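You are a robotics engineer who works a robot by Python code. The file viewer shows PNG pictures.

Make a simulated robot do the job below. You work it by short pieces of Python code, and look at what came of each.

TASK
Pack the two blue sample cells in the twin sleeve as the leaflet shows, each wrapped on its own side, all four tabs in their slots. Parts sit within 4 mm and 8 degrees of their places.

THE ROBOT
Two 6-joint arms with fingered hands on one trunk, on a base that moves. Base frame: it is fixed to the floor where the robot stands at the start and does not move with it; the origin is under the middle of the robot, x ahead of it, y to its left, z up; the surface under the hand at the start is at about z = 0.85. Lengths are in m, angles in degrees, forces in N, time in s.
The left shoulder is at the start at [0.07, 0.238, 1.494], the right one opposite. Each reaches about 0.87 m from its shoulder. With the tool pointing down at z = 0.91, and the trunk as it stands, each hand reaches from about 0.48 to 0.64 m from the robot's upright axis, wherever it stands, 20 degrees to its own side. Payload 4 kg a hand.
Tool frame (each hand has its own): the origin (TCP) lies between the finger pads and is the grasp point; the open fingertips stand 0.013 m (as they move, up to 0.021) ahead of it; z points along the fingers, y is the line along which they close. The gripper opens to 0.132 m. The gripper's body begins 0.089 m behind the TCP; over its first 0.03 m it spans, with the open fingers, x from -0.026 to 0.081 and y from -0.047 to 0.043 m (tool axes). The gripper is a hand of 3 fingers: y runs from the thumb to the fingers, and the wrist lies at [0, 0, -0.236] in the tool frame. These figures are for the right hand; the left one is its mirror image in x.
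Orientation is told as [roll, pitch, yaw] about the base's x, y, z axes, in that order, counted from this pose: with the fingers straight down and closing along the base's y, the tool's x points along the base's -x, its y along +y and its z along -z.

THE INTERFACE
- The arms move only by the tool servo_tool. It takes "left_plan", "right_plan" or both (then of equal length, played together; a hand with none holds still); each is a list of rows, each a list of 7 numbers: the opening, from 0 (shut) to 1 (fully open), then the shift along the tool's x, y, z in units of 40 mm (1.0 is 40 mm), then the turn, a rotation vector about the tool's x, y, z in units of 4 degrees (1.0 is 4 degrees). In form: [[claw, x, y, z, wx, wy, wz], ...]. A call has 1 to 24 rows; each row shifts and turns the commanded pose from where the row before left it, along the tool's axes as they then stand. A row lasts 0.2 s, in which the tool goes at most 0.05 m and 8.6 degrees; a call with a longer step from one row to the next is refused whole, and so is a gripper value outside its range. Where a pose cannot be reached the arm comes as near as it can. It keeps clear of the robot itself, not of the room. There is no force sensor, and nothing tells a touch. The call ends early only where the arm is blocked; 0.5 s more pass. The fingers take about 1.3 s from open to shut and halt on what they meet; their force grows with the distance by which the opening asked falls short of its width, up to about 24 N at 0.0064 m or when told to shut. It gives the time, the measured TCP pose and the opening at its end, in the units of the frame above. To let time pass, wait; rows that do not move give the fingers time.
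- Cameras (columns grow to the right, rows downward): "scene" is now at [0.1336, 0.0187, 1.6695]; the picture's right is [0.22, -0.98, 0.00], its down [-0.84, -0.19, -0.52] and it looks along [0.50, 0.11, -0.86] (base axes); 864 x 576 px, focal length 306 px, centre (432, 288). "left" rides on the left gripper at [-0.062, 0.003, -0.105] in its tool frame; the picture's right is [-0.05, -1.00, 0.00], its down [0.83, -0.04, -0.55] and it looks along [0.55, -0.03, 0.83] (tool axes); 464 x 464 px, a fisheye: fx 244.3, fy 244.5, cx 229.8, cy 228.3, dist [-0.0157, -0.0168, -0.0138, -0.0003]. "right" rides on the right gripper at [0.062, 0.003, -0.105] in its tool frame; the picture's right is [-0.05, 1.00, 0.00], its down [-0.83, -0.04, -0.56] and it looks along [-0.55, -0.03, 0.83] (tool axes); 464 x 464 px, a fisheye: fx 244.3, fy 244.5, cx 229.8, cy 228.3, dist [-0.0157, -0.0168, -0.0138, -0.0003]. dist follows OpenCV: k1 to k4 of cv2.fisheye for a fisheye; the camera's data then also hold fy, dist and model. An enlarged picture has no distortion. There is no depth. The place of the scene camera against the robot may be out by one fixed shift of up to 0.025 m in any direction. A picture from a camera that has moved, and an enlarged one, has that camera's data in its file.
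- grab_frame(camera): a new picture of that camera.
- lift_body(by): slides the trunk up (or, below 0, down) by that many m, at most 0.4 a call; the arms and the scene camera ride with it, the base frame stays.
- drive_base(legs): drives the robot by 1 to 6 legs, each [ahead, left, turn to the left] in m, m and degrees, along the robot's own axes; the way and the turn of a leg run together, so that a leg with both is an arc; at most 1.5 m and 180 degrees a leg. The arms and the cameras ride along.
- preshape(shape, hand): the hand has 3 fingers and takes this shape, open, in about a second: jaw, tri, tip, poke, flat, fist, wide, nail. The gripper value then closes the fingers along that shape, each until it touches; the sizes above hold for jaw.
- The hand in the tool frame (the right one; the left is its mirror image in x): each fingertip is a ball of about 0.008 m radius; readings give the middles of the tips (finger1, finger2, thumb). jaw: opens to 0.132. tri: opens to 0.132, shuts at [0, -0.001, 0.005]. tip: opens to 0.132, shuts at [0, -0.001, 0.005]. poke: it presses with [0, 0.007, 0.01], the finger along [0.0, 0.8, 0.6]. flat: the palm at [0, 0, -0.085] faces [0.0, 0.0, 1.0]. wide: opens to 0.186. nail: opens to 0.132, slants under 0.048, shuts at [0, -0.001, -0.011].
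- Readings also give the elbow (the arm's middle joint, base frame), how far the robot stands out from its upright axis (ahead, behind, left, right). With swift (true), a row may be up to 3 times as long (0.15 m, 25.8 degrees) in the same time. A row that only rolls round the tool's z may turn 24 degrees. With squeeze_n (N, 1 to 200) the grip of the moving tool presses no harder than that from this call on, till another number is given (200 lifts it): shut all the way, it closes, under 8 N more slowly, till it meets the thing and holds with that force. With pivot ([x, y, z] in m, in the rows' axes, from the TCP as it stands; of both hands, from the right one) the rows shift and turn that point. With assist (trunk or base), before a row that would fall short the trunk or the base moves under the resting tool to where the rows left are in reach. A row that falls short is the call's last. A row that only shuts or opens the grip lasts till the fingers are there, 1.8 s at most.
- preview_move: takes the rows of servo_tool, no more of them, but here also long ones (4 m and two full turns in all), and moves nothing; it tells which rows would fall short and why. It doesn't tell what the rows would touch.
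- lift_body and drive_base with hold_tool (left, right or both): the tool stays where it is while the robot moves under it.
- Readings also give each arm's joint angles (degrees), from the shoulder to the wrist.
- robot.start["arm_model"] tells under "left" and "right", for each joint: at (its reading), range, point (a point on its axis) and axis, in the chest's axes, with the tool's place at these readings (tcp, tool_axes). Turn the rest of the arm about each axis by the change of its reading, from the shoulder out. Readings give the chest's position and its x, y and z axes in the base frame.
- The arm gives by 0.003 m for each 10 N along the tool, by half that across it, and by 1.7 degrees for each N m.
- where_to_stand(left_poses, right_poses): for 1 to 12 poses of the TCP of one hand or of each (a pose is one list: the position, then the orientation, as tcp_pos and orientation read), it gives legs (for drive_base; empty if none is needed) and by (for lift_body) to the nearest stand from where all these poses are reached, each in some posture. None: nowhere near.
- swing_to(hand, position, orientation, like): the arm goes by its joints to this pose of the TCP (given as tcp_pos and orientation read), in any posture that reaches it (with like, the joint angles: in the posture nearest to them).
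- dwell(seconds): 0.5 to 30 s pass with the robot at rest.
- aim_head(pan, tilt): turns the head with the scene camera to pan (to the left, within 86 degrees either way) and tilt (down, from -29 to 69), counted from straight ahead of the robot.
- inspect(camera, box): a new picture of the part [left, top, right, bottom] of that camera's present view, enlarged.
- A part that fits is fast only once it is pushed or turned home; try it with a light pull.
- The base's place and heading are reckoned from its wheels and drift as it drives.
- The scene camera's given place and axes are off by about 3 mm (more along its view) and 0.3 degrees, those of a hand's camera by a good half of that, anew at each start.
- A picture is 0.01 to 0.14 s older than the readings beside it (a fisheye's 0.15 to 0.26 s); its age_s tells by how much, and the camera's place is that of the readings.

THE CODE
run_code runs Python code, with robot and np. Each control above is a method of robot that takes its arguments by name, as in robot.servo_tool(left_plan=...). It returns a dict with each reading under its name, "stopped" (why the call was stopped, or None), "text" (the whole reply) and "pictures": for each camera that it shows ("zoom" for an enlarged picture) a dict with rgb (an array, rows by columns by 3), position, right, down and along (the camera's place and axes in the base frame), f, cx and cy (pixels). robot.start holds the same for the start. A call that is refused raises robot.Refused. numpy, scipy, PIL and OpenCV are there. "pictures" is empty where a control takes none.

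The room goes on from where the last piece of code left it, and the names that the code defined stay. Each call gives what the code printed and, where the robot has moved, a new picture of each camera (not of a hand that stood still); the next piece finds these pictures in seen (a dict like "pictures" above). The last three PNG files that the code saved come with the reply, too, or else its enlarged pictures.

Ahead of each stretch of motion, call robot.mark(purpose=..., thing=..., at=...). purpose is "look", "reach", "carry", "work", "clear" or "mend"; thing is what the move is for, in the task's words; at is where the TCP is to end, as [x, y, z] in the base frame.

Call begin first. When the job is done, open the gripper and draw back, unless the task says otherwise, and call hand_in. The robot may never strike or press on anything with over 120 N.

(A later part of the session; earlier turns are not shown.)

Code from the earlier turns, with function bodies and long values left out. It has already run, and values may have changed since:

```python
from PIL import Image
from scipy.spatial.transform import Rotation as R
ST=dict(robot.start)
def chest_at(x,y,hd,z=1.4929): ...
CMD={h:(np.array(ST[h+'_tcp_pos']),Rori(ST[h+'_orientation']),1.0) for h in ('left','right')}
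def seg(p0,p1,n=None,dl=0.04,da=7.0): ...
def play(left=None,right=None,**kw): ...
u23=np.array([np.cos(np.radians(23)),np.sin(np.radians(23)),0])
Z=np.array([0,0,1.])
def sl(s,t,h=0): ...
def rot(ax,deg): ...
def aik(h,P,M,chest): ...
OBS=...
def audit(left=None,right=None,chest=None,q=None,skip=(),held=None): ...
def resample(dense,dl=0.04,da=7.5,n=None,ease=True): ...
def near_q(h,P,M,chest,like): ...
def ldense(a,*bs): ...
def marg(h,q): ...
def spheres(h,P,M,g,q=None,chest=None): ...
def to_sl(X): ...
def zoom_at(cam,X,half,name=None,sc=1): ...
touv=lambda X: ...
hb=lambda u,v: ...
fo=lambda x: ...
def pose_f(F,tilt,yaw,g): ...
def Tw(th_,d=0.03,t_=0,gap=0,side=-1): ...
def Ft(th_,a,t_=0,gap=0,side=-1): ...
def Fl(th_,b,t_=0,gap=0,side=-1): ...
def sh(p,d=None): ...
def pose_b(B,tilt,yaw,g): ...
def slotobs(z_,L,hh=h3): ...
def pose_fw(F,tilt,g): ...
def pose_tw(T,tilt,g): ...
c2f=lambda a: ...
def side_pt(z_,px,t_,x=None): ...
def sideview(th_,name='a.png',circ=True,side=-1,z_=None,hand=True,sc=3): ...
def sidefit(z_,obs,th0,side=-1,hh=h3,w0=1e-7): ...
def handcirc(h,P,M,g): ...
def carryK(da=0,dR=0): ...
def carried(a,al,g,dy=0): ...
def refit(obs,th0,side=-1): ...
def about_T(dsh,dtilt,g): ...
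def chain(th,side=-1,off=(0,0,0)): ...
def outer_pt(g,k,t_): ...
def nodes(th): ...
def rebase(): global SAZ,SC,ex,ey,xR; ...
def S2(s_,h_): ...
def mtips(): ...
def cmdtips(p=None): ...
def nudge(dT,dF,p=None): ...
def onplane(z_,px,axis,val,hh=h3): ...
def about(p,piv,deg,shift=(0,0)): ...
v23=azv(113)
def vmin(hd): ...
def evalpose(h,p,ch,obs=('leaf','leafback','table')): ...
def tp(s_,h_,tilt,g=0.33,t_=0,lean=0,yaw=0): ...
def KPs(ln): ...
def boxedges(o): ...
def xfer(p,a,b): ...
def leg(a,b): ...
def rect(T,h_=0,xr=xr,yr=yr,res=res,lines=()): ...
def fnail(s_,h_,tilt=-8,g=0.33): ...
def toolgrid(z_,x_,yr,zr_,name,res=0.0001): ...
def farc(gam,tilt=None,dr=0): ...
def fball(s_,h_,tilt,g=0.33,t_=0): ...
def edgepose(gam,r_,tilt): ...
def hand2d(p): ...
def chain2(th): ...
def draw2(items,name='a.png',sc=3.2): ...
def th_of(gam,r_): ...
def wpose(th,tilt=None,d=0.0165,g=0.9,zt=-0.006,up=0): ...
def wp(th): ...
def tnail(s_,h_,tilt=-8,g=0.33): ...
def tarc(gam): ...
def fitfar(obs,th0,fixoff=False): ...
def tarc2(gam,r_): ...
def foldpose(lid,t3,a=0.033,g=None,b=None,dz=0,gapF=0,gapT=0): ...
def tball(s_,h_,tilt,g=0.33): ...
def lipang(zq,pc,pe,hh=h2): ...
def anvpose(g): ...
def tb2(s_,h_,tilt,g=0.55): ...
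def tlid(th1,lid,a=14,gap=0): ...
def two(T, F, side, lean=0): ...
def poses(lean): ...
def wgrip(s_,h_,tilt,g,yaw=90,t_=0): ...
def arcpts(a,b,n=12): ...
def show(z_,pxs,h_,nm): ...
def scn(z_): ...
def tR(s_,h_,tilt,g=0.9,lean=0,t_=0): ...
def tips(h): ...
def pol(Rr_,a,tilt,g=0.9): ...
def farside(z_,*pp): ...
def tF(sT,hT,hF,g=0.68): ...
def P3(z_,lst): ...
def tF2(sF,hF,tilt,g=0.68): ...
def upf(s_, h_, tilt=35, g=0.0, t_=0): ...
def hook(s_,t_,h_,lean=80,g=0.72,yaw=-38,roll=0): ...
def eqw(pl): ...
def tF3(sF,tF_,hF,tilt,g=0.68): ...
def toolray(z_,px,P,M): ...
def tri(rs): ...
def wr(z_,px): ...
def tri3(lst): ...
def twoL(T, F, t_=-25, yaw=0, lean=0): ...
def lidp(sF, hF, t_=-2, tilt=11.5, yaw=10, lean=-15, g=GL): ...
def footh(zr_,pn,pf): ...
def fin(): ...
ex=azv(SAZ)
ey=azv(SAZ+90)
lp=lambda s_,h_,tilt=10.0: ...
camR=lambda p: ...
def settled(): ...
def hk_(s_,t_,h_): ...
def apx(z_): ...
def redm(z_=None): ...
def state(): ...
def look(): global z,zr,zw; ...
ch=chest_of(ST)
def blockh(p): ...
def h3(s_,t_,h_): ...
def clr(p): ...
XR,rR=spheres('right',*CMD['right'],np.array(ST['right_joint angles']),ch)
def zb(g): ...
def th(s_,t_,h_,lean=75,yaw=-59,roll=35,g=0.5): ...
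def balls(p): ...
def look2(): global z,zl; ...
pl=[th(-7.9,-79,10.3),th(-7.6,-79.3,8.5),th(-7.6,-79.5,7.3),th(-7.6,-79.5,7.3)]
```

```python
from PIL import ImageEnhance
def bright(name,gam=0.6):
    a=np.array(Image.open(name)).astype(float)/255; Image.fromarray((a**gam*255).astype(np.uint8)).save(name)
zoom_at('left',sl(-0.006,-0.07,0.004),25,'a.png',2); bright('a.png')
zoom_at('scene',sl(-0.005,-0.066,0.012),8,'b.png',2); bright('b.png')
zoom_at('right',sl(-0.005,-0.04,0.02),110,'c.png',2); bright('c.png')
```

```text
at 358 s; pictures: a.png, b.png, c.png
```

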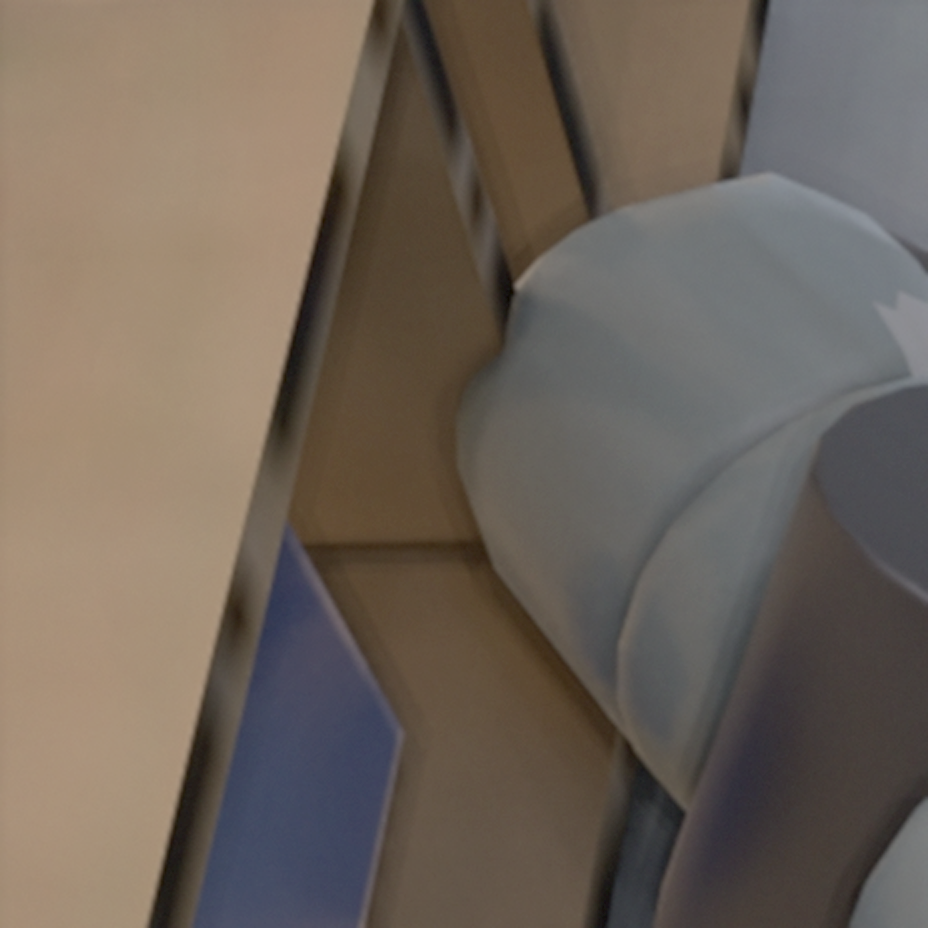

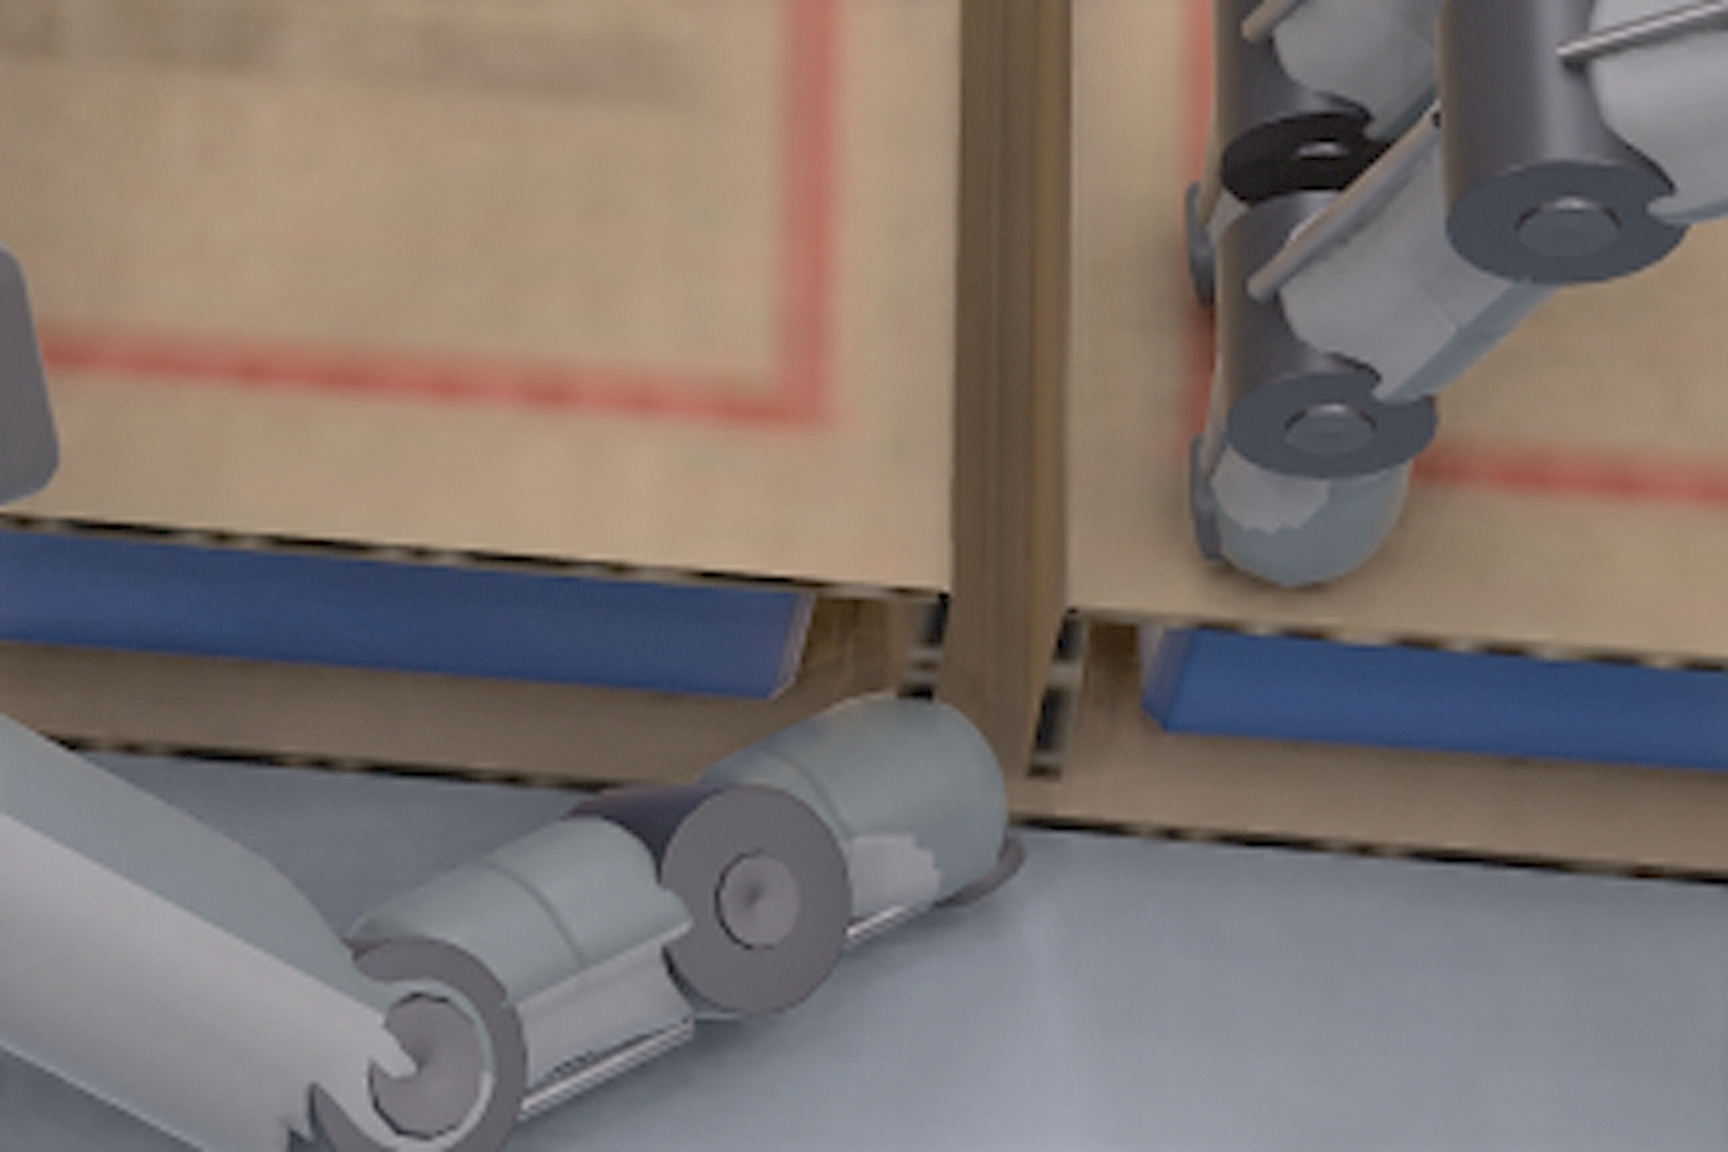

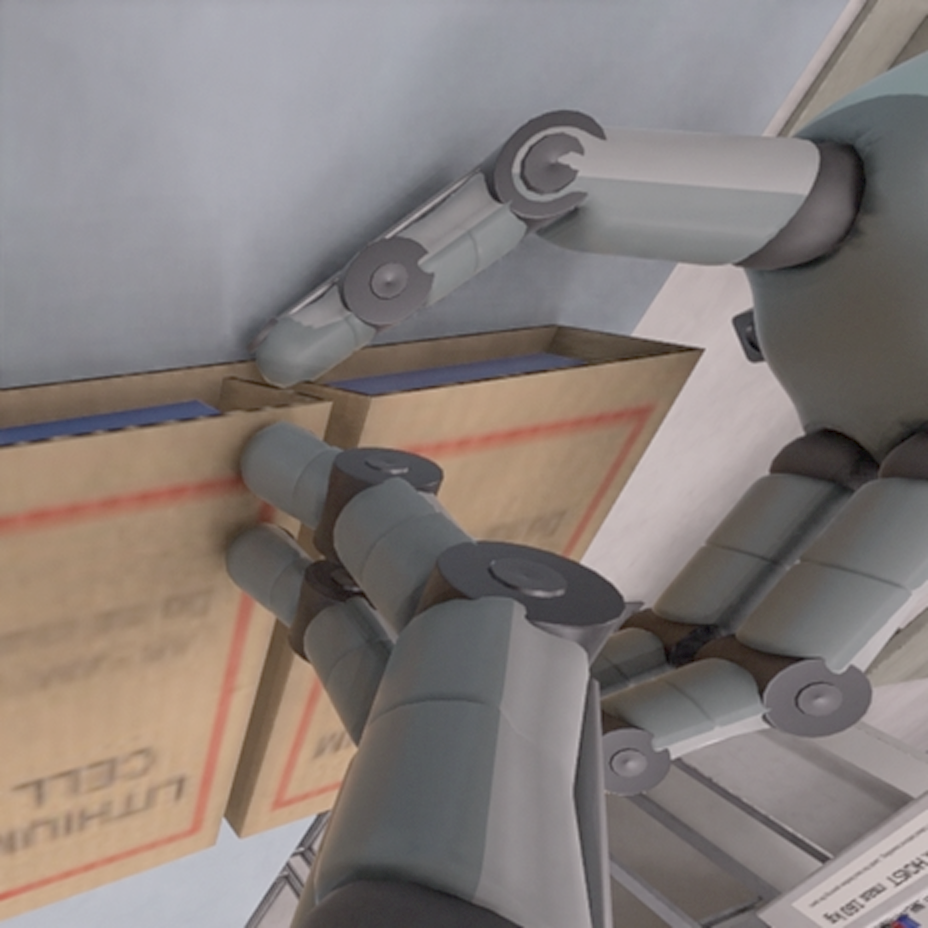

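```python
def fg(s_,t_,h_,lean=75,yaw=-59,roll=35,g=0.5):
    M=hook(0,0,0,lean,g,yaw,roll)[1]
    return (sl(s_/1000,t_/1000,h_/1000)-M@np.array([0.012,(g*0.093+0.0085),zb(g)+0.0015]),M,g)
q0=np.array(ST['left_joint angles'])
for lean,yaw,roll,g,s_,t_ in [(75,-59,35,0.25,-24,-45),(75,-62,30,0.25,-24,-45),(72,-65,30,0.2,-24,-52),(72,-68,30,0.2,-22,-52),(70,-70,30,0.15,-22,-58),(68,-72,30,0.2,-22,-52)]:
    p=fg(s_,t_,41,lean,yaw,roll,g); q=near_q('left',p[0],p[1],ch,q0)
    X,r=spheres('left',*eqw([p])[0],q,ch); aa=(np.linalg.norm(X[:,None]-XR[None],axis=2)-r[:,None]-rR[None]).min()
    print(lean,yaw,roll,g,balls(p),(np.array(clr(p))*1000).round(),round(marg('left',q),1),round(aa,3))
print('push')
for lean in (55,62,68):
  for roll in (6,):
    for s_ in (-135,-122,-30,55):
        p=th(s_,-48,20,lean,-93,roll,0.42); qs=aik('left',p[0],p[1],ch)
        if not qs: print(lean,s_,'none'); continue
        q=max(qs,key=lambda q:marg('left',q))
        print(lean,roll,s_,balls(p),round(marg('left',q),1),q.round(),blockh(p))
print(touv(0.7169,-0.459) if True else '', to_sl([0.5892,0.1758,0.85]))
for k in('leaf','leafback','leafbase'): print(k,to_sl(OBS[k][0]).round(),OBS[k][2])
```

```text
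75 -59 35 0.25 [[-24.0, -45.0, 41.0], [-12.5, -54.2, 60.0], [-0.7, -100.2, 15.4]] [23. -3. 38.  5.] -0.1 0.013
75 -62 30 0.25 [[-24.0, -45.0, 41.0], [-13.6, -53.1, 61.1], [-1.4, -102.5, 20.5]] [21. -3. 40. 11.] 3.2 0.014
72 -65 30 0.2 [[-24.0, -52.0, 41.0], [-13.1, -60.2, 60.8], [-7.5, -103.2, 25.3]] [26. -3. 41. 17.] 4.9 0.015
72 -68 30 0.2 [[-22.0, -52.0, 41.0], [-11.5, -60.7, 60.8], [-8.2, -104.0, 25.3]] [24. -3. 41. 17.] 7.7 0.013
70 -70 30 0.15 [[-22.0, -58.0, 41.0], [-11.2, -66.8, 60.5], [-11.8, -102.5, 29.9]] [29. -3. 41. 22.] 8.4 0.011
68 -72 30 0.2 [[-22.0, -52.0, 41.0], [-10.9, -61.0, 60.3], [-12.9, -105.2, 25.8]] [29. -3. 40. 19.] 9.2 0.012
push
55 6 -135 [[-129.8, 48.2, 17.6], [-116.3, 45.0, 37.1], [-135.0, -48.0, 20.0]] 10.6 [ 35.   7.   0.  35.  62. -80. -23.] (np.float64(54.0), np.float64(52.0))
55 6 -122 [[-116.8, 48.2, 17.6], [-103.3, 45.0, 37.1], [-122.0, -48.0, 20.0]] 10.6 [ 35.   6.   0.  35.  62. -79. -22.] (np.float64(54.0), np.float64(52.0))
55 6 -30 [[-24.8, 48.2, 17.6], [-11.3, 45.0, 37.1], [-30.0, -48.0, 20.0]] 5.1 [ 40.  -3.   0.  27.  57. -71. -21.] (np.float64(54.0), np.float64(52.0))
55 55 none
62 -135 none
62 -122 none
62 -30 none
62 55 none
68 -135 none
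68 -122 none
68 -30 none
68 55 none
Traceback (most recent call last):
  File "code349", line 17, in <module>
    print(touv(0.7169,-0.459) if True else '', to_sl([0.5892,0.1758,0.85]))
          ~~~~^^^^^^^^^^^^^^^
TypeError: <lambda>() takes 1 positional argument but 2 were given
at 358 s; pictures: none, as the robot has not moved
```

```python
pl=[th(-7,-83,6.6),th(-6.5,-88,7.5),th(-7,-94,11,74.5,-60,34,0.47),th(-8,-100,19,73.5,-63,33,0.38),th(-8.5,-103,27,72.5,-66,31,0.28),fg(-22,-52,48,72,-68,30,0.2),fg(-22,-52,44,72,-68,30,0.2),fg(-22,-52,40,72,-68,30,0.2),fg(-22,-52,38.5,72,-68,30,0.2),fg(-22,-52,38.5,72,-68,30,0.2)]
for p in pl: print(balls(p),(np.array(clr(p))*1000).round())
robot.mark(purpose='work',thing='near lid of the twin sleeve',at=pl[-1][0].tolist())
play(left=pl); look2()
```

```text
[[-44.0, 8.4, 57.9], [-32.6, -0.8, 76.9], [-7.0, -83.0, 6.6]] [ 9. 14.  9.  2.]
[[-43.5, 3.4, 58.8], [-32.1, -5.8, 77.8], [-6.5, -88.0, 7.5]] [13. 15. 14.  3.]
[[-41.3, -5.6, 57.5], [-30.0, -14.6, 76.7], [-7.0, -94.0, 11.0]] [18. 14. 21.  6.]
[[-33.7, -22.7, 55.0], [-22.6, -31.8, 74.3], [-8.0, -100.0, 19.0]] [24. 11. 31. 12.]
[[-26.9, -39.2, 50.9], [-16.3, -47.9, 70.5], [-8.5, -103.0, 27.0]] [28.  7. 38. 19.]
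[[-22.0, -52.0, 48.0], [-11.5, -60.7, 67.8], [-8.2, -104.0, 32.3]] [31.  4. 41. 24.]
[[-22.0, -52.0, 44.0], [-11.5, -60.7, 63.8], [-8.2, -104.0, 28.3]] [27.  0. 41. 20.]
[[-22.0, -52.0, 40.0], [-11.5, -60.7, 59.8], [-8.2, -104.0, 24.3]] [23. -4. 41. 16.]
[[-22.0, -52.0, 38.5], [-11.5, -60.7, 58.3], [-8.2, -104.0, 22.8]] [22. -5. 41. 14.]
[[-22.0, -52.0, 38.5], [-11.5, -60.7, 58.3], [-8.2, -104.0, 22.8]] [22. -5. 41. 14.]
left at [ 0.4751 -0.0086  0.8916] err mm [-0.8 -0.5  2.1] deg [ 0.5  0.  -0.4] grip 0.0377 t 360.8
left tips [[-11.9, -62.4, 60.1], [-23.3, -49.5, 41.1], [-9.1, -104.7, 24.9]] cmd-meas [ 0.9 -0.1 -2.1]
at 361 s; pictures: scene, left, c.png, b.png
```

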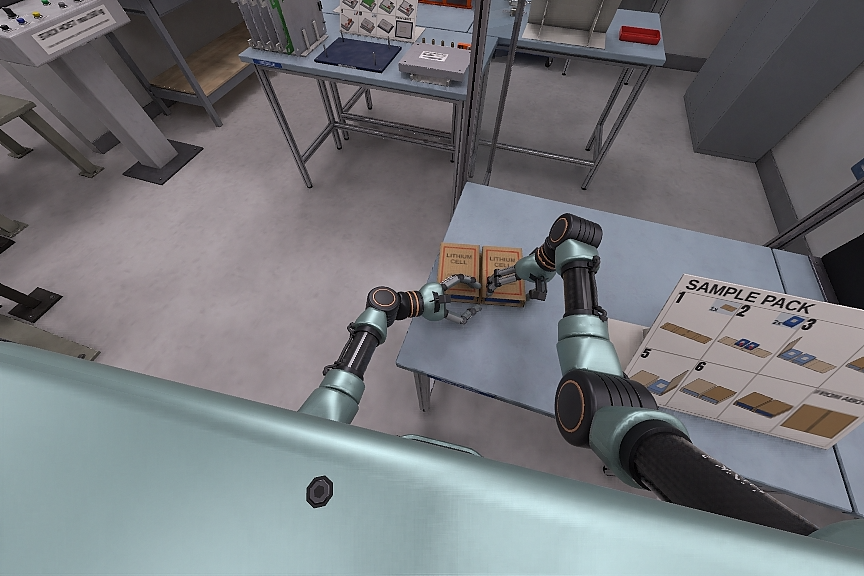

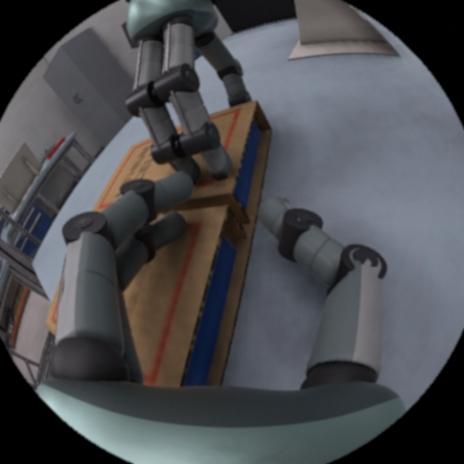

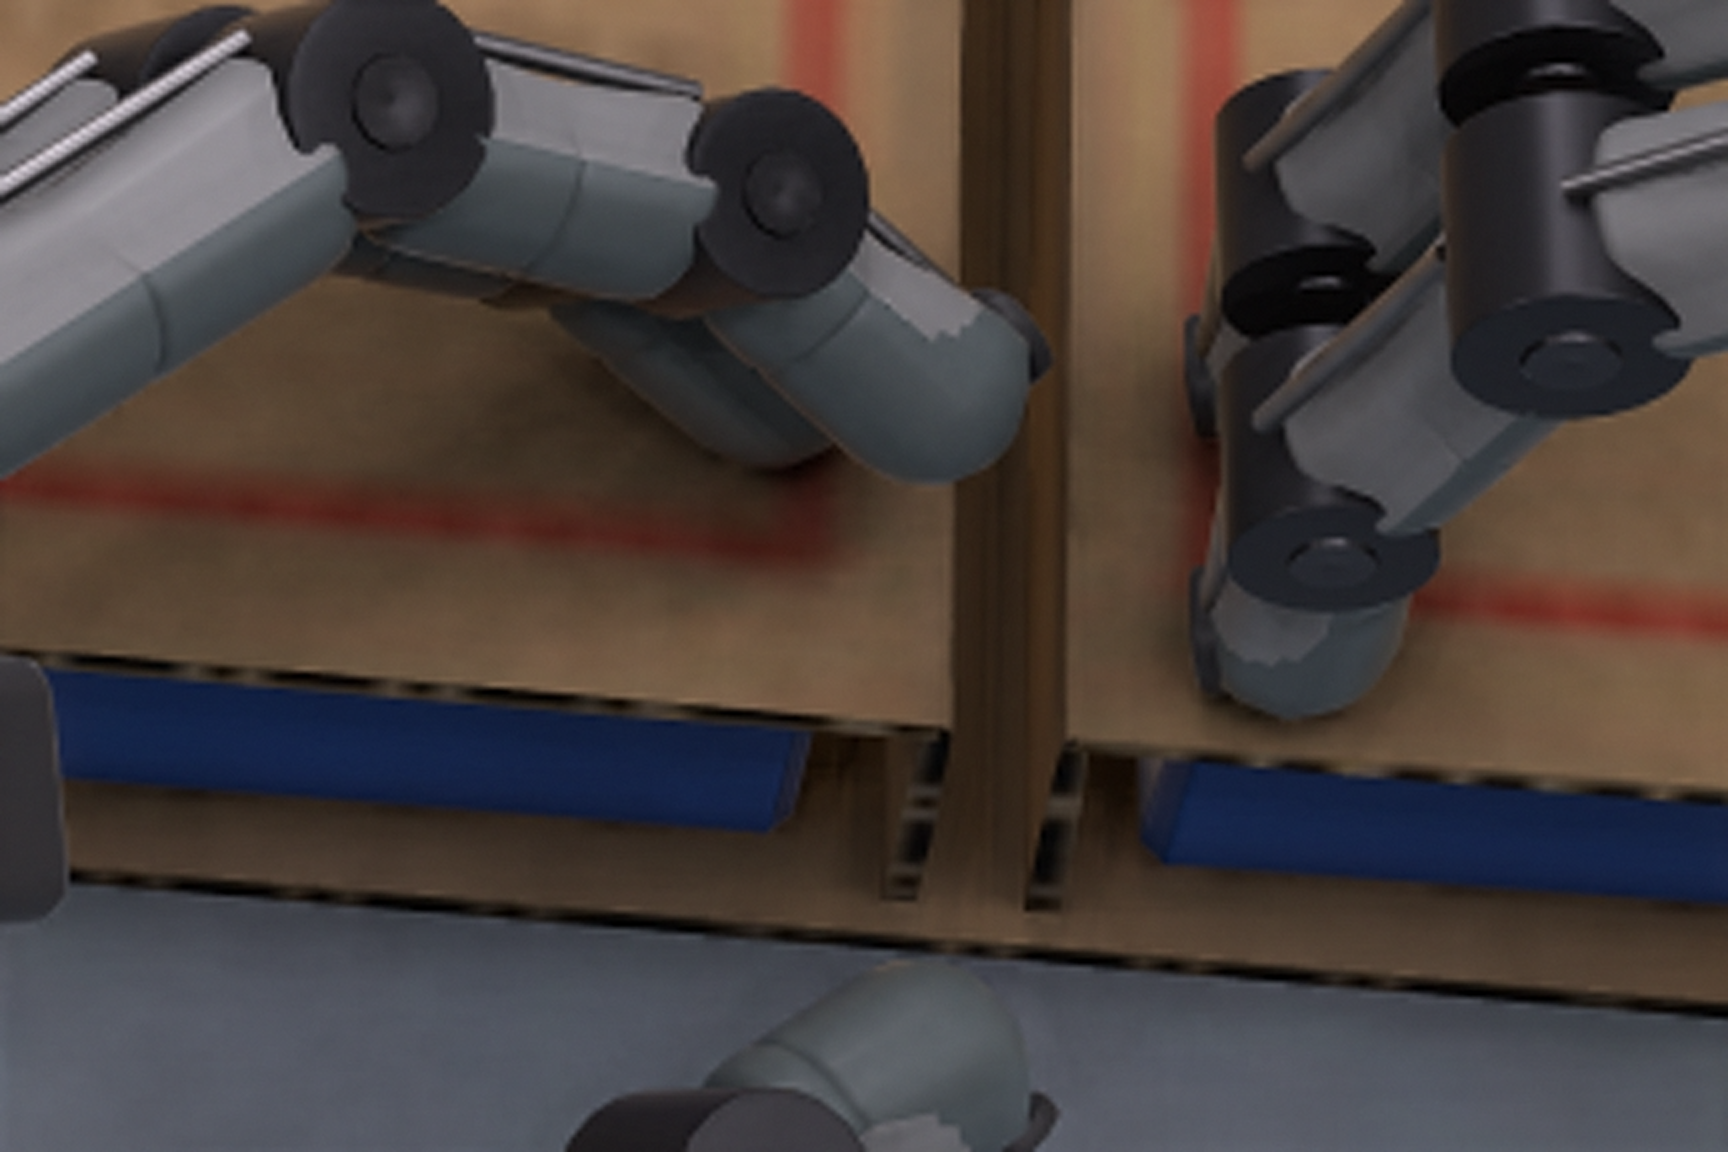

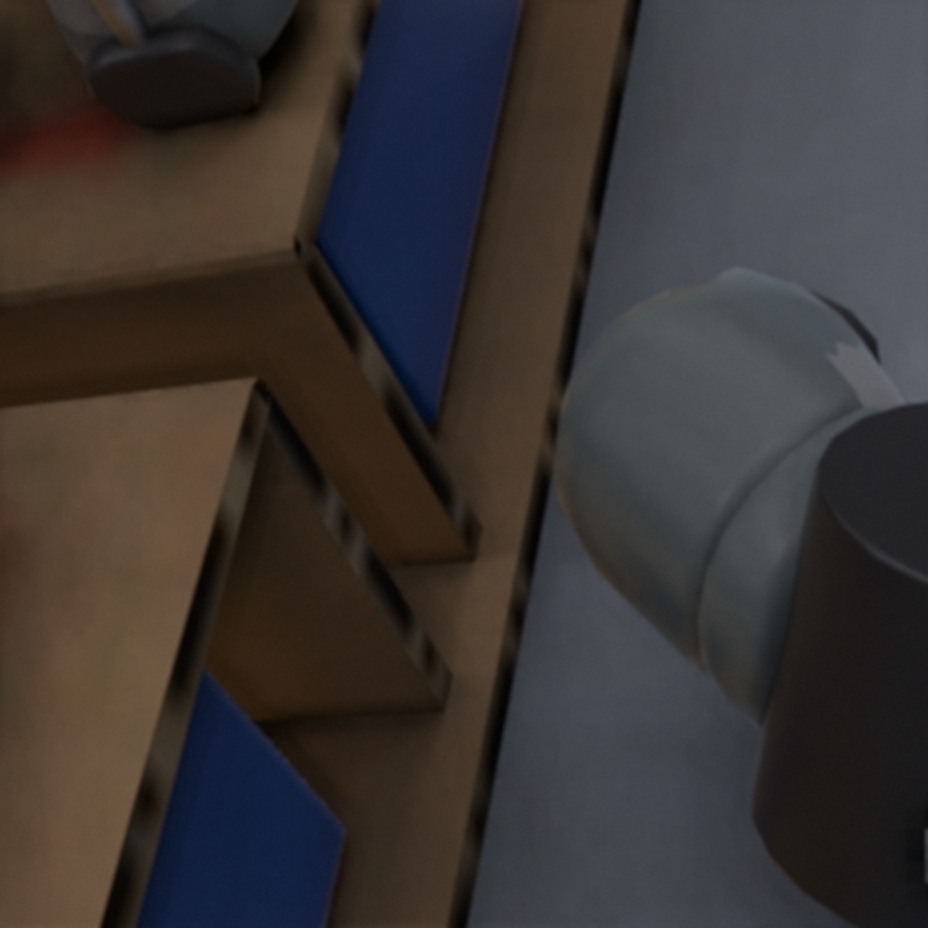

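```python
print(to_sl([0.5892,0.1758,0.85]), ST['robot x, y, heading'], ST['chest position'], ST['trunk travel left (down, up)'])
for k in('leaf','leafback','leafbase'): print(k,to_sl(OBS[k][0]).round(),OBS[k][2])
print(to_sl(CMD['right'][0]),to_sl(CMD['right'][0]-CMD['right'][1][:,2]*0.236),to_sl(ST['right_elbow']),ST['right_joint angles'],ST['left_joint angles'])
```

```text
[184.5641  -2.8283  -2.3727] [0.7169, -0.459, 119.2] [0.7182, -0.4544, 1.3915] [-0.836, 0.104]
leaf [ 502. -256.  132.] [0.215 0.153 0.004]
leafback [ 518. -219.   98.] [0.165 0.06  0.1  ]
leafbase [ 510. -249.   -1.] [0.212 0.102 0.004]
[ 69.1384 -57.4596  24.8209] [138.133  -56.6167 250.5088] [ 122.3948 -376.9912  268.8273] [26.6, -9.0, 0.0, 66.1, 9.9, -94.1, -93.8] [0.1, -6.5, 0.0, 74.8, 71.9, -56.0, -36.8]
at 361 s; pictures: none, as the robot has not moved
```

```python
def pushp(s_,lean,g=0.40,tc=-12,hT=15,roll=2,dyaw=0):
    # thumb and leading finger both against the near wall
    best=None
    for yaw in np.arange(-92,-76,0.25):
        M=hook(0,0,0,lean,g,yaw,roll)[1]
        d=M@np.array([-0.012,2*(g*0.093+0.009),0.0015])
        e=abs(d@ex)
        if best is None or e<best[0]: best=(e,yaw,d)
    _,yaw,d=best
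    return th(s_,tc-(d@ey)*500,hT,lean,yaw+dyaw,roll,g)
x0,y0,h0=ST['robot x, y, heading']; print(touv([x0,y0]),vmin(119.2),vmin(113))
for du,dv,hd in [(0,0,119.2),(0.06,0.035,119.2),(0.10,0.035,119.2),(0.14,0.035,119.2)]:
    b=np.array([x0,y0])+u23[:2]*du+v23[:2]*dv
    c_=chest_at(b[0],b[1],hd,1.3915)
    for lean in (30,38,46,54):
        out=[]
        for s_ in (-140,-60,0,60):
            p=pushp(s_,lean); qs=aik('left',p[0],p[1],c_)
            if not qs: out.append(None); continue
            q=max(qs,key=lambda q:marg('left',q)); out.append(round(float(marg('left',q)),1))
        print(du,dv,lean,out,q.round(),balls(p))
```

```text
(0.481, -0.703) -0.6526361475951388 -0.64
0 0 30 [32.1, 6.2, -9.3, -19.5] [ 33. -20.   0.  45.  11. -67.  20.] [[39.6, 31.7, 9.3], [60.2, 34.0, 21.3], [60.0, -58.5, 15.0]]
0 0 38 [32.9, 14.9, -1.6, -13.6] [ 31. -17.   0.  47.  22. -65.  14.] [[41.2, 32.1, 8.4], [60.1, 33.9, 23.2], [60.0, -58.4, 15.0]]
0 0 46 [29.5, 23.5, 6.8, -6.0] [ 30. -15.   0.  45.  34. -62.   6.] [[43.4, 32.6, 7.6], [60.0, 33.8, 24.9], [60.0, -58.3, 15.0]]
0 0 54 [24.3, 23.2, 15.4, 3.0] [ 31. -12.   0.  39.  48. -60.  -5.] [[46.0, 33.0, 7.0], [60.1, 33.7, 26.4], [60.0, -58.2, 15.0]]
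0.06 0.035 30 [30.4, 23.6, 2.3, -15.0] [ 22. -15.   0.  64.  14. -77.  17.] [[39.6, 31.7, 9.3], [60.2, 34.0, 21.3], [60.0, -58.5, 15.0]]
0.06 0.035 38 [34.0, 34.0, 11.7, -6.5] [ 21. -12.   0.  64.  25. -74.  12.] [[41.2, 32.1, 8.4], [60.1, 33.9, 23.2], [60.0, -58.4, 15.0]]
0.06 0.035 46 [32.8, 33.6, 20.8, 2.4] [ 20.  -9.   0.  62.  37. -71.   6.] [[43.4, 32.6, 7.6], [60.0, 33.8, 24.9], [60.0, -58.3, 15.0]]
0.06 0.035 54 [27.1, 29.0, 28.1, 11.3] [ 21.  -6.   0.  56.  50. -69.  -2.] [[46.0, 33.0, 7.0], [60.1, 33.7, 26.4], [60.0, -58.2, 15.0]]
0.1 0.035 30 [30.8, 31.3, 17.9, -1.1] [ 22. -11.   0.  66.  19. -79.  15.] [[39.6, 31.7, 9.3], [60.2, 34.0, 21.3], [60.0, -58.5, 15.0]]
0.1 0.035 38 [33.7, 34.8, 27.2, 7.7] [ 21.  -7.   0.  65.  30. -76.  11.] [[41.2, 32.1, 8.4], [60.1, 33.9, 23.2], [60.0, -58.4, 15.0]]
0.1 0.035 46 [29.2, 31.6, 31.3, 16.5] [ 21.  -4.   0.  62.  42. -73.   5.] [[43.4, 32.6, 7.6], [60.0, 33.8, 24.9], [60.0, -58.3, 15.0]]
0.1 0.035 54 [22.6, 26.3, 26.7, 24.9] [ 22.  -2.   0.  56.  54. -71.  -3.] [[46.0, 33.0, 7.0], [60.1, 33.7, 26.4], [60.0, -58.2, 15.0]]
0.14 0.035 30 [31.3, 31.4, 32.5, 13.5] [ 23.  -6.   0.  66.  23. -80.  14.] [[39.6, 31.7, 9.3], [60.2, 34.0, 21.3], [60.0, -58.5, 15.0]]
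0.14 0.035 38 [29.8, 32.8, 32.9, 22.5] [ 22.  -3.   0.  65.  35. -77.   9.] [[41.2, 32.1, 8.4], [60.1, 33.9, 23.2], [60.0, -58.4, 15.0]]
0.14 0.035 46 [24.4, 28.7, 29.6, 28.7] [ 22.   0.   0.  61.  46. -74.   3.] [[43.4, 32.6, 7.6], [60.0, 33.8, 24.9], [60.0, -58.3, 15.0]]
0.14 0.035 54 [16.1, 22.5, 24.3, 24.0] [ 23.   2.   0.  54.  58. -72.  -5.] [[46.0, 33.0, 7.0], [60.1, 33.7, 26.4], [60.0, -58.2, 15.0]]
at 361 s; pictures: none, as the robot has not moved
```

```python
def up_(p,dh,ds=0,dt=0,g=None): return (p[0]+(Z*dh+ex*ds+ey*dt)/1000,p[1],p[2] if g is None else g)
def PP(s_): return pushp(s_,54,g=0.40,tc=-8,hT=18.5,roll=1.5)
a=CMD['left']; e=PP(-134)
m=seg(a,e,n=2)[0]
dl_=ldense(a,up_(a,14,-5),up_(m,42,5),up_(e,42,2),up_(e,22,-6),up_(e,4,-3),e)
Lp=resample(dl_,dl=0.026,da=6.5)+[e]
r0=CMD['right']
rE=(sl(0.150,-0.205,0.21),r0[1],0.95)
dr_=ldense(r0,up_(r0,14,3),up_(r0,50,8,-6,0.72),up_(r0,110,35,-60,0.85),rE)
Rp=resample(dr_,n=len(Lp)-1)+[rE]
print(len(Lp),np.array([np.linalg.norm(b[0]-a_[0]) for a_,b in zip([r0]+Rp[:-1],Rp)]).round(3))
for p in Lp: print(balls(p),(np.array(clr(p))*1000).round())
audit(left=eqw(Lp),right=Rp)
push=[PP(s_) for s_ in (-128,-123,-118,-110,-98,-82,-64,-46,-28,-10,8,24,37,46,51,53)]
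audit(left=eqw(push),right=[rE],skip=('packN','packF','cellN','cellF'))
```

```text
10 [0.016 0.033 0.032 0.033 0.032 0.033 0.033 0.033 0.016 0.   ]
[[-26.2, -52.0, 50.4], [-15.8, -60.7, 70.1], [-12.4, -104.0, 34.7]] [33.  7. 41. 26.]
[[-45.2, -36.6, 58.4], [-34.2, -43.6, 78.5], [-31.3, -95.6, 44.2]] [42. 15. 33. 38.]
[[-65.2, -19.6, 64.2], [-53.5, -24.8, 84.5], [-51.2, -86.4, 53.1]] [54. 21. 28. 49.]
[[-85.7, -3.2, 67.0], [-73.3, -6.6, 87.2], [-71.7, -77.4, 59.9]] [72. 23. 29. 58.]
[[-107.8, 11.7, 61.8], [-94.8, 9.9, 81.9], [-93.9, -69.1, 59.6]] [87. 18. 28. 57.]
[[-130.0, 26.4, 56.2], [-116.3, 26.2, 75.9], [-116.0, -60.6, 59.9]] [104.  18.  38.  52.]
[[-148.6, 36.9, 45.4], [-134.5, 37.8, 64.8], [-134.6, -54.3, 54.0]] [115.  28.  47.  46.]
[[-152.3, 36.9, 21.4], [-138.2, 37.8, 40.8], [-138.3, -54.3, 30.0]] [105.  17.  39.  27.]
[[-148.0, 36.9, 9.9], [-133.9, 37.8, 29.3], [-134.0, -54.3, 18.5]] [96. 12. 34. 17.]
[[-148.0, 36.9, 9.9], [-133.9, 37.8, 29.3], [-134.0, -54.3, 18.5]] [96. 12. 34. 17.]
left 10 rows; unreachable 0 margin 9.6 maxstep 10.0 end q [ 23.   8.   0.  54.  63. -75.  -7.]
  clear {'table': 0.013, 'glass': 0.365, 'leaf': 0.324, 'leafback': 0.368, 'leafbase': 0.323, 'cellN': 0.016, 'cellF': 0.032, 'packN': 0.005, 'packF': 0.017}
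right 10 rows; unreachable 0 margin -18.2 maxstep 9.0 end q [  14.    5.    0.  120.   31. -133.  -78.]
  clear {'table': 0.016, 'glass': 0.34, 'leaf': 0.07, 'leafback': 0.119, 'leafbase': 0.179, 'cellN': 0.035, 'cellF': 0.009, 'packN': 0.023, 'packF': -0.0}
  arm-arm 0.02 at row 0
left 16 rows; unreachable 0 margin 6.5 maxstep 2.0 end q [ 32. -11.   0.  39.  49. -61.  -4.]
  clear {'table': 0.005, 'glass': 0.32, 'leaf': 0.297, 'leafback': 0.317, 'leafbase': 0.27}
right 16 rows; unreachable 0 margin -18.2 maxstep 0.0 end q [  14.    5.    0.  120.   31. -133.  -78.]
  clear {'table': 0.18, 'glass': 0.464, 'leaf': 0.07, 'leafback': 0.119, 'leafbase': 0.192}
  arm-arm 0.184 at row 15
at 361 s; pictures: none, as the robot has not moved
```

```python
for ln in (30,40,50):
  for pos in ((0.15,-0.16,0.21),(0.16,-0.12,0.22)):
    rE=(sl(*pos),rot(ex,ln)@r0[1],0.95)
    dr_=ldense(r0,up_(r0,14,3),(up_(r0,50,8,-3)[0],rot(ex,4)@r0[1],0.72),(up_(r0,110,35,-25)[0],rot(ex,ln*0.45)@r0[1],0.85),rE)
    Rp=resample(dr_,n=len(Lp)-1,dl=0.03,da=6)+[rE]
    print(ln,pos,max(np.degrees(np.linalg.norm(R.from_matrix(a_[1].T@b[1]).as_rotvec())) for a_,b in zip([r0]+Rp[:-1],Rp)).round(1)); audit(right=Rp)
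```

```text
30 (0.15, -0.16, 0.21) 4.2
right 10 rows; unreachable 0 margin 2.1 maxstep 10.0 end q [ -1.  12.   0. 132.  31. -99. -86.]
  clear {'table': 0.014, 'glass': 0.34, 'leaf': 0.069, 'leafback': 0.129, 'leafbase': 0.189, 'cellN': 0.034, 'cellF': 0.009, 'packN': 0.022, 'packF': -0.001}
  arm-arm 0.016 at row 0
30 (0.16, -0.12, 0.22) 4.3
right 10 rows; unreachable 0 margin 2.1 maxstep 10.0 end q [   7.   11.    0.  124.   31. -101.  -87.]
  clear {'table': 0.014, 'glass': 0.34, 'leaf': 0.065, 'leafback': 0.131, 'leafbase': 0.19, 'cellN': 0.033, 'cellF': 0.008, 'packN': 0.021, 'packF': -0.001}
  arm-arm 0.016 at row 0
40 (0.15, -0.16, 0.21) 6.0
right 10 rows; unreachable 0 margin 1.0 maxstep 11.0 end q [ -9.  15.   0. 135.  32. -84. -88.]
  clear {'table': 0.014, 'glass': 0.34, 'leaf': 0.069, 'leafback': 0.127, 'leafbase': 0.19, 'cellN': 0.034, 'cellF': 0.009, 'packN': 0.022, 'packF': -0.001}
  arm-arm 0.016 at row 0
40 (0.16, -0.12, 0.22) 5.8
right 10 rows; unreachable 0 margin 1.1 maxstep 11.0 end q [ -1.  14.   0. 129.  33. -86. -89.]
  clear {'table': 0.014, 'glass': 0.34, 'leaf': 0.064, 'leafback': 0.13, 'leafbase': 0.19, 'cellN': 0.034, 'cellF': 0.008, 'packN': 0.021, 'packF': -0.001}
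  arm-arm 0.016 at row 0
50 (0.15, -0.16, 0.21) 7.0
right 10 rows; unreachable 0 margin -0.3 maxstep 12.0 end q [-18.  18.   0. 136.  32. -66. -92.]
  clear {'table': 0.017, 'glass': 0.341, 'leaf': 0.069, 'leafback': 0.126, 'leafbase': 0.191, 'cellN': 0.036, 'cellF': 0.009, 'packN': 0.023, 'packF': -0.0}
  arm-arm 0.016 at row 0
50 (0.16, -0.12, 0.22) 7.0
right 10 rows; unreachable 0 margin -0.3 maxstep 12.0 end q [ -9.  17.   0. 131.  33. -70. -93.]
  clear {'table': 0.017, 'glass': 0.341, 'leaf': 0.063, 'leafback': 0.128, 'leafbase': 0.191, 'cellN': 0.036, 'cellF': 0.009, 'packN': 0.023, 'packF': -0.0}
  arm-arm 0.016 at row 0
at 361 s; pictures: none, as the robot has not moved
```

```python
rE=(sl(0.16,-0.13,0.22),rot(ex,28)@r0[1],0.95)
dr_=ldense(r0,up_(r0,14,3),(up_(r0,50,16,-3)[0],r0[1],0.72),(up_(r0,110,48,-22)[0],rot(ex,11)@r0[1],0.85),rE)
Rp=resample(dr_,n=len(Lp)-1,dl=0.03,da=6)+[rE]
audit(left=eqw(Lp),right=Rp)
robot.mark(purpose='reach',thing='packed twin sleeve',at=Lp[-1][0].tolist())
play(left=Lp,right=Rp); tips('left')
z=zoom_at('scene',sl(-0.0,-0.06,0.02),16,'c.png',2)
zw=zoom_at('scene',sl(0,-0.0,0.02),45,'b.png',2)
```

```text
left 10 rows; unreachable 0 margin 9.6 maxstep 10.0 end q [ 23.   8.   0.  54.  63. -75.  -7.]
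  clear {'table': 0.013, 'glass': 0.365, 'leaf': 0.324, 'leafback': 0.368, 'leafbase': 0.323, 'cellN': 0.016, 'cellF': 0.032, 'packN': 0.005, 'packF': 0.017}
right 10 rows; unreachable 0 margin 6.5 maxstep 10.0 end q [   7.   11.    0.  125.   32. -103.  -86.]
  clear {'table': 0.014, 'glass': 0.339, 'leaf': 0.063, 'leafback': 0.129, 'leafbase': 0.181, 'cellN': 0.034, 'cellF': 0.008, 'packN': 0.021, 'packF': -0.001}
  arm-arm 0.019 at row 0
left at [ 0.331  -0.0256  0.8708] err mm [-1.5 -0.9 -3.3] deg [-0.2 -0.2 -0.1] grip 0.074 t 363.2
right at [0.6473 0.0583 1.0732] err mm [ 1.2 -1.1  0.8] deg [-0.2 -0.3 -0. ] grip 0.1251 t 363.2
left tips [[-136.0, 37.2, 26.2], [-150.3, 36.3, 6.0], [-135.6, -53.5, 15.5]] cmd-meas [ 1.7 -0.2  3.3]
at 363 s; pictures: scene, right, left, c.png, b.png
```

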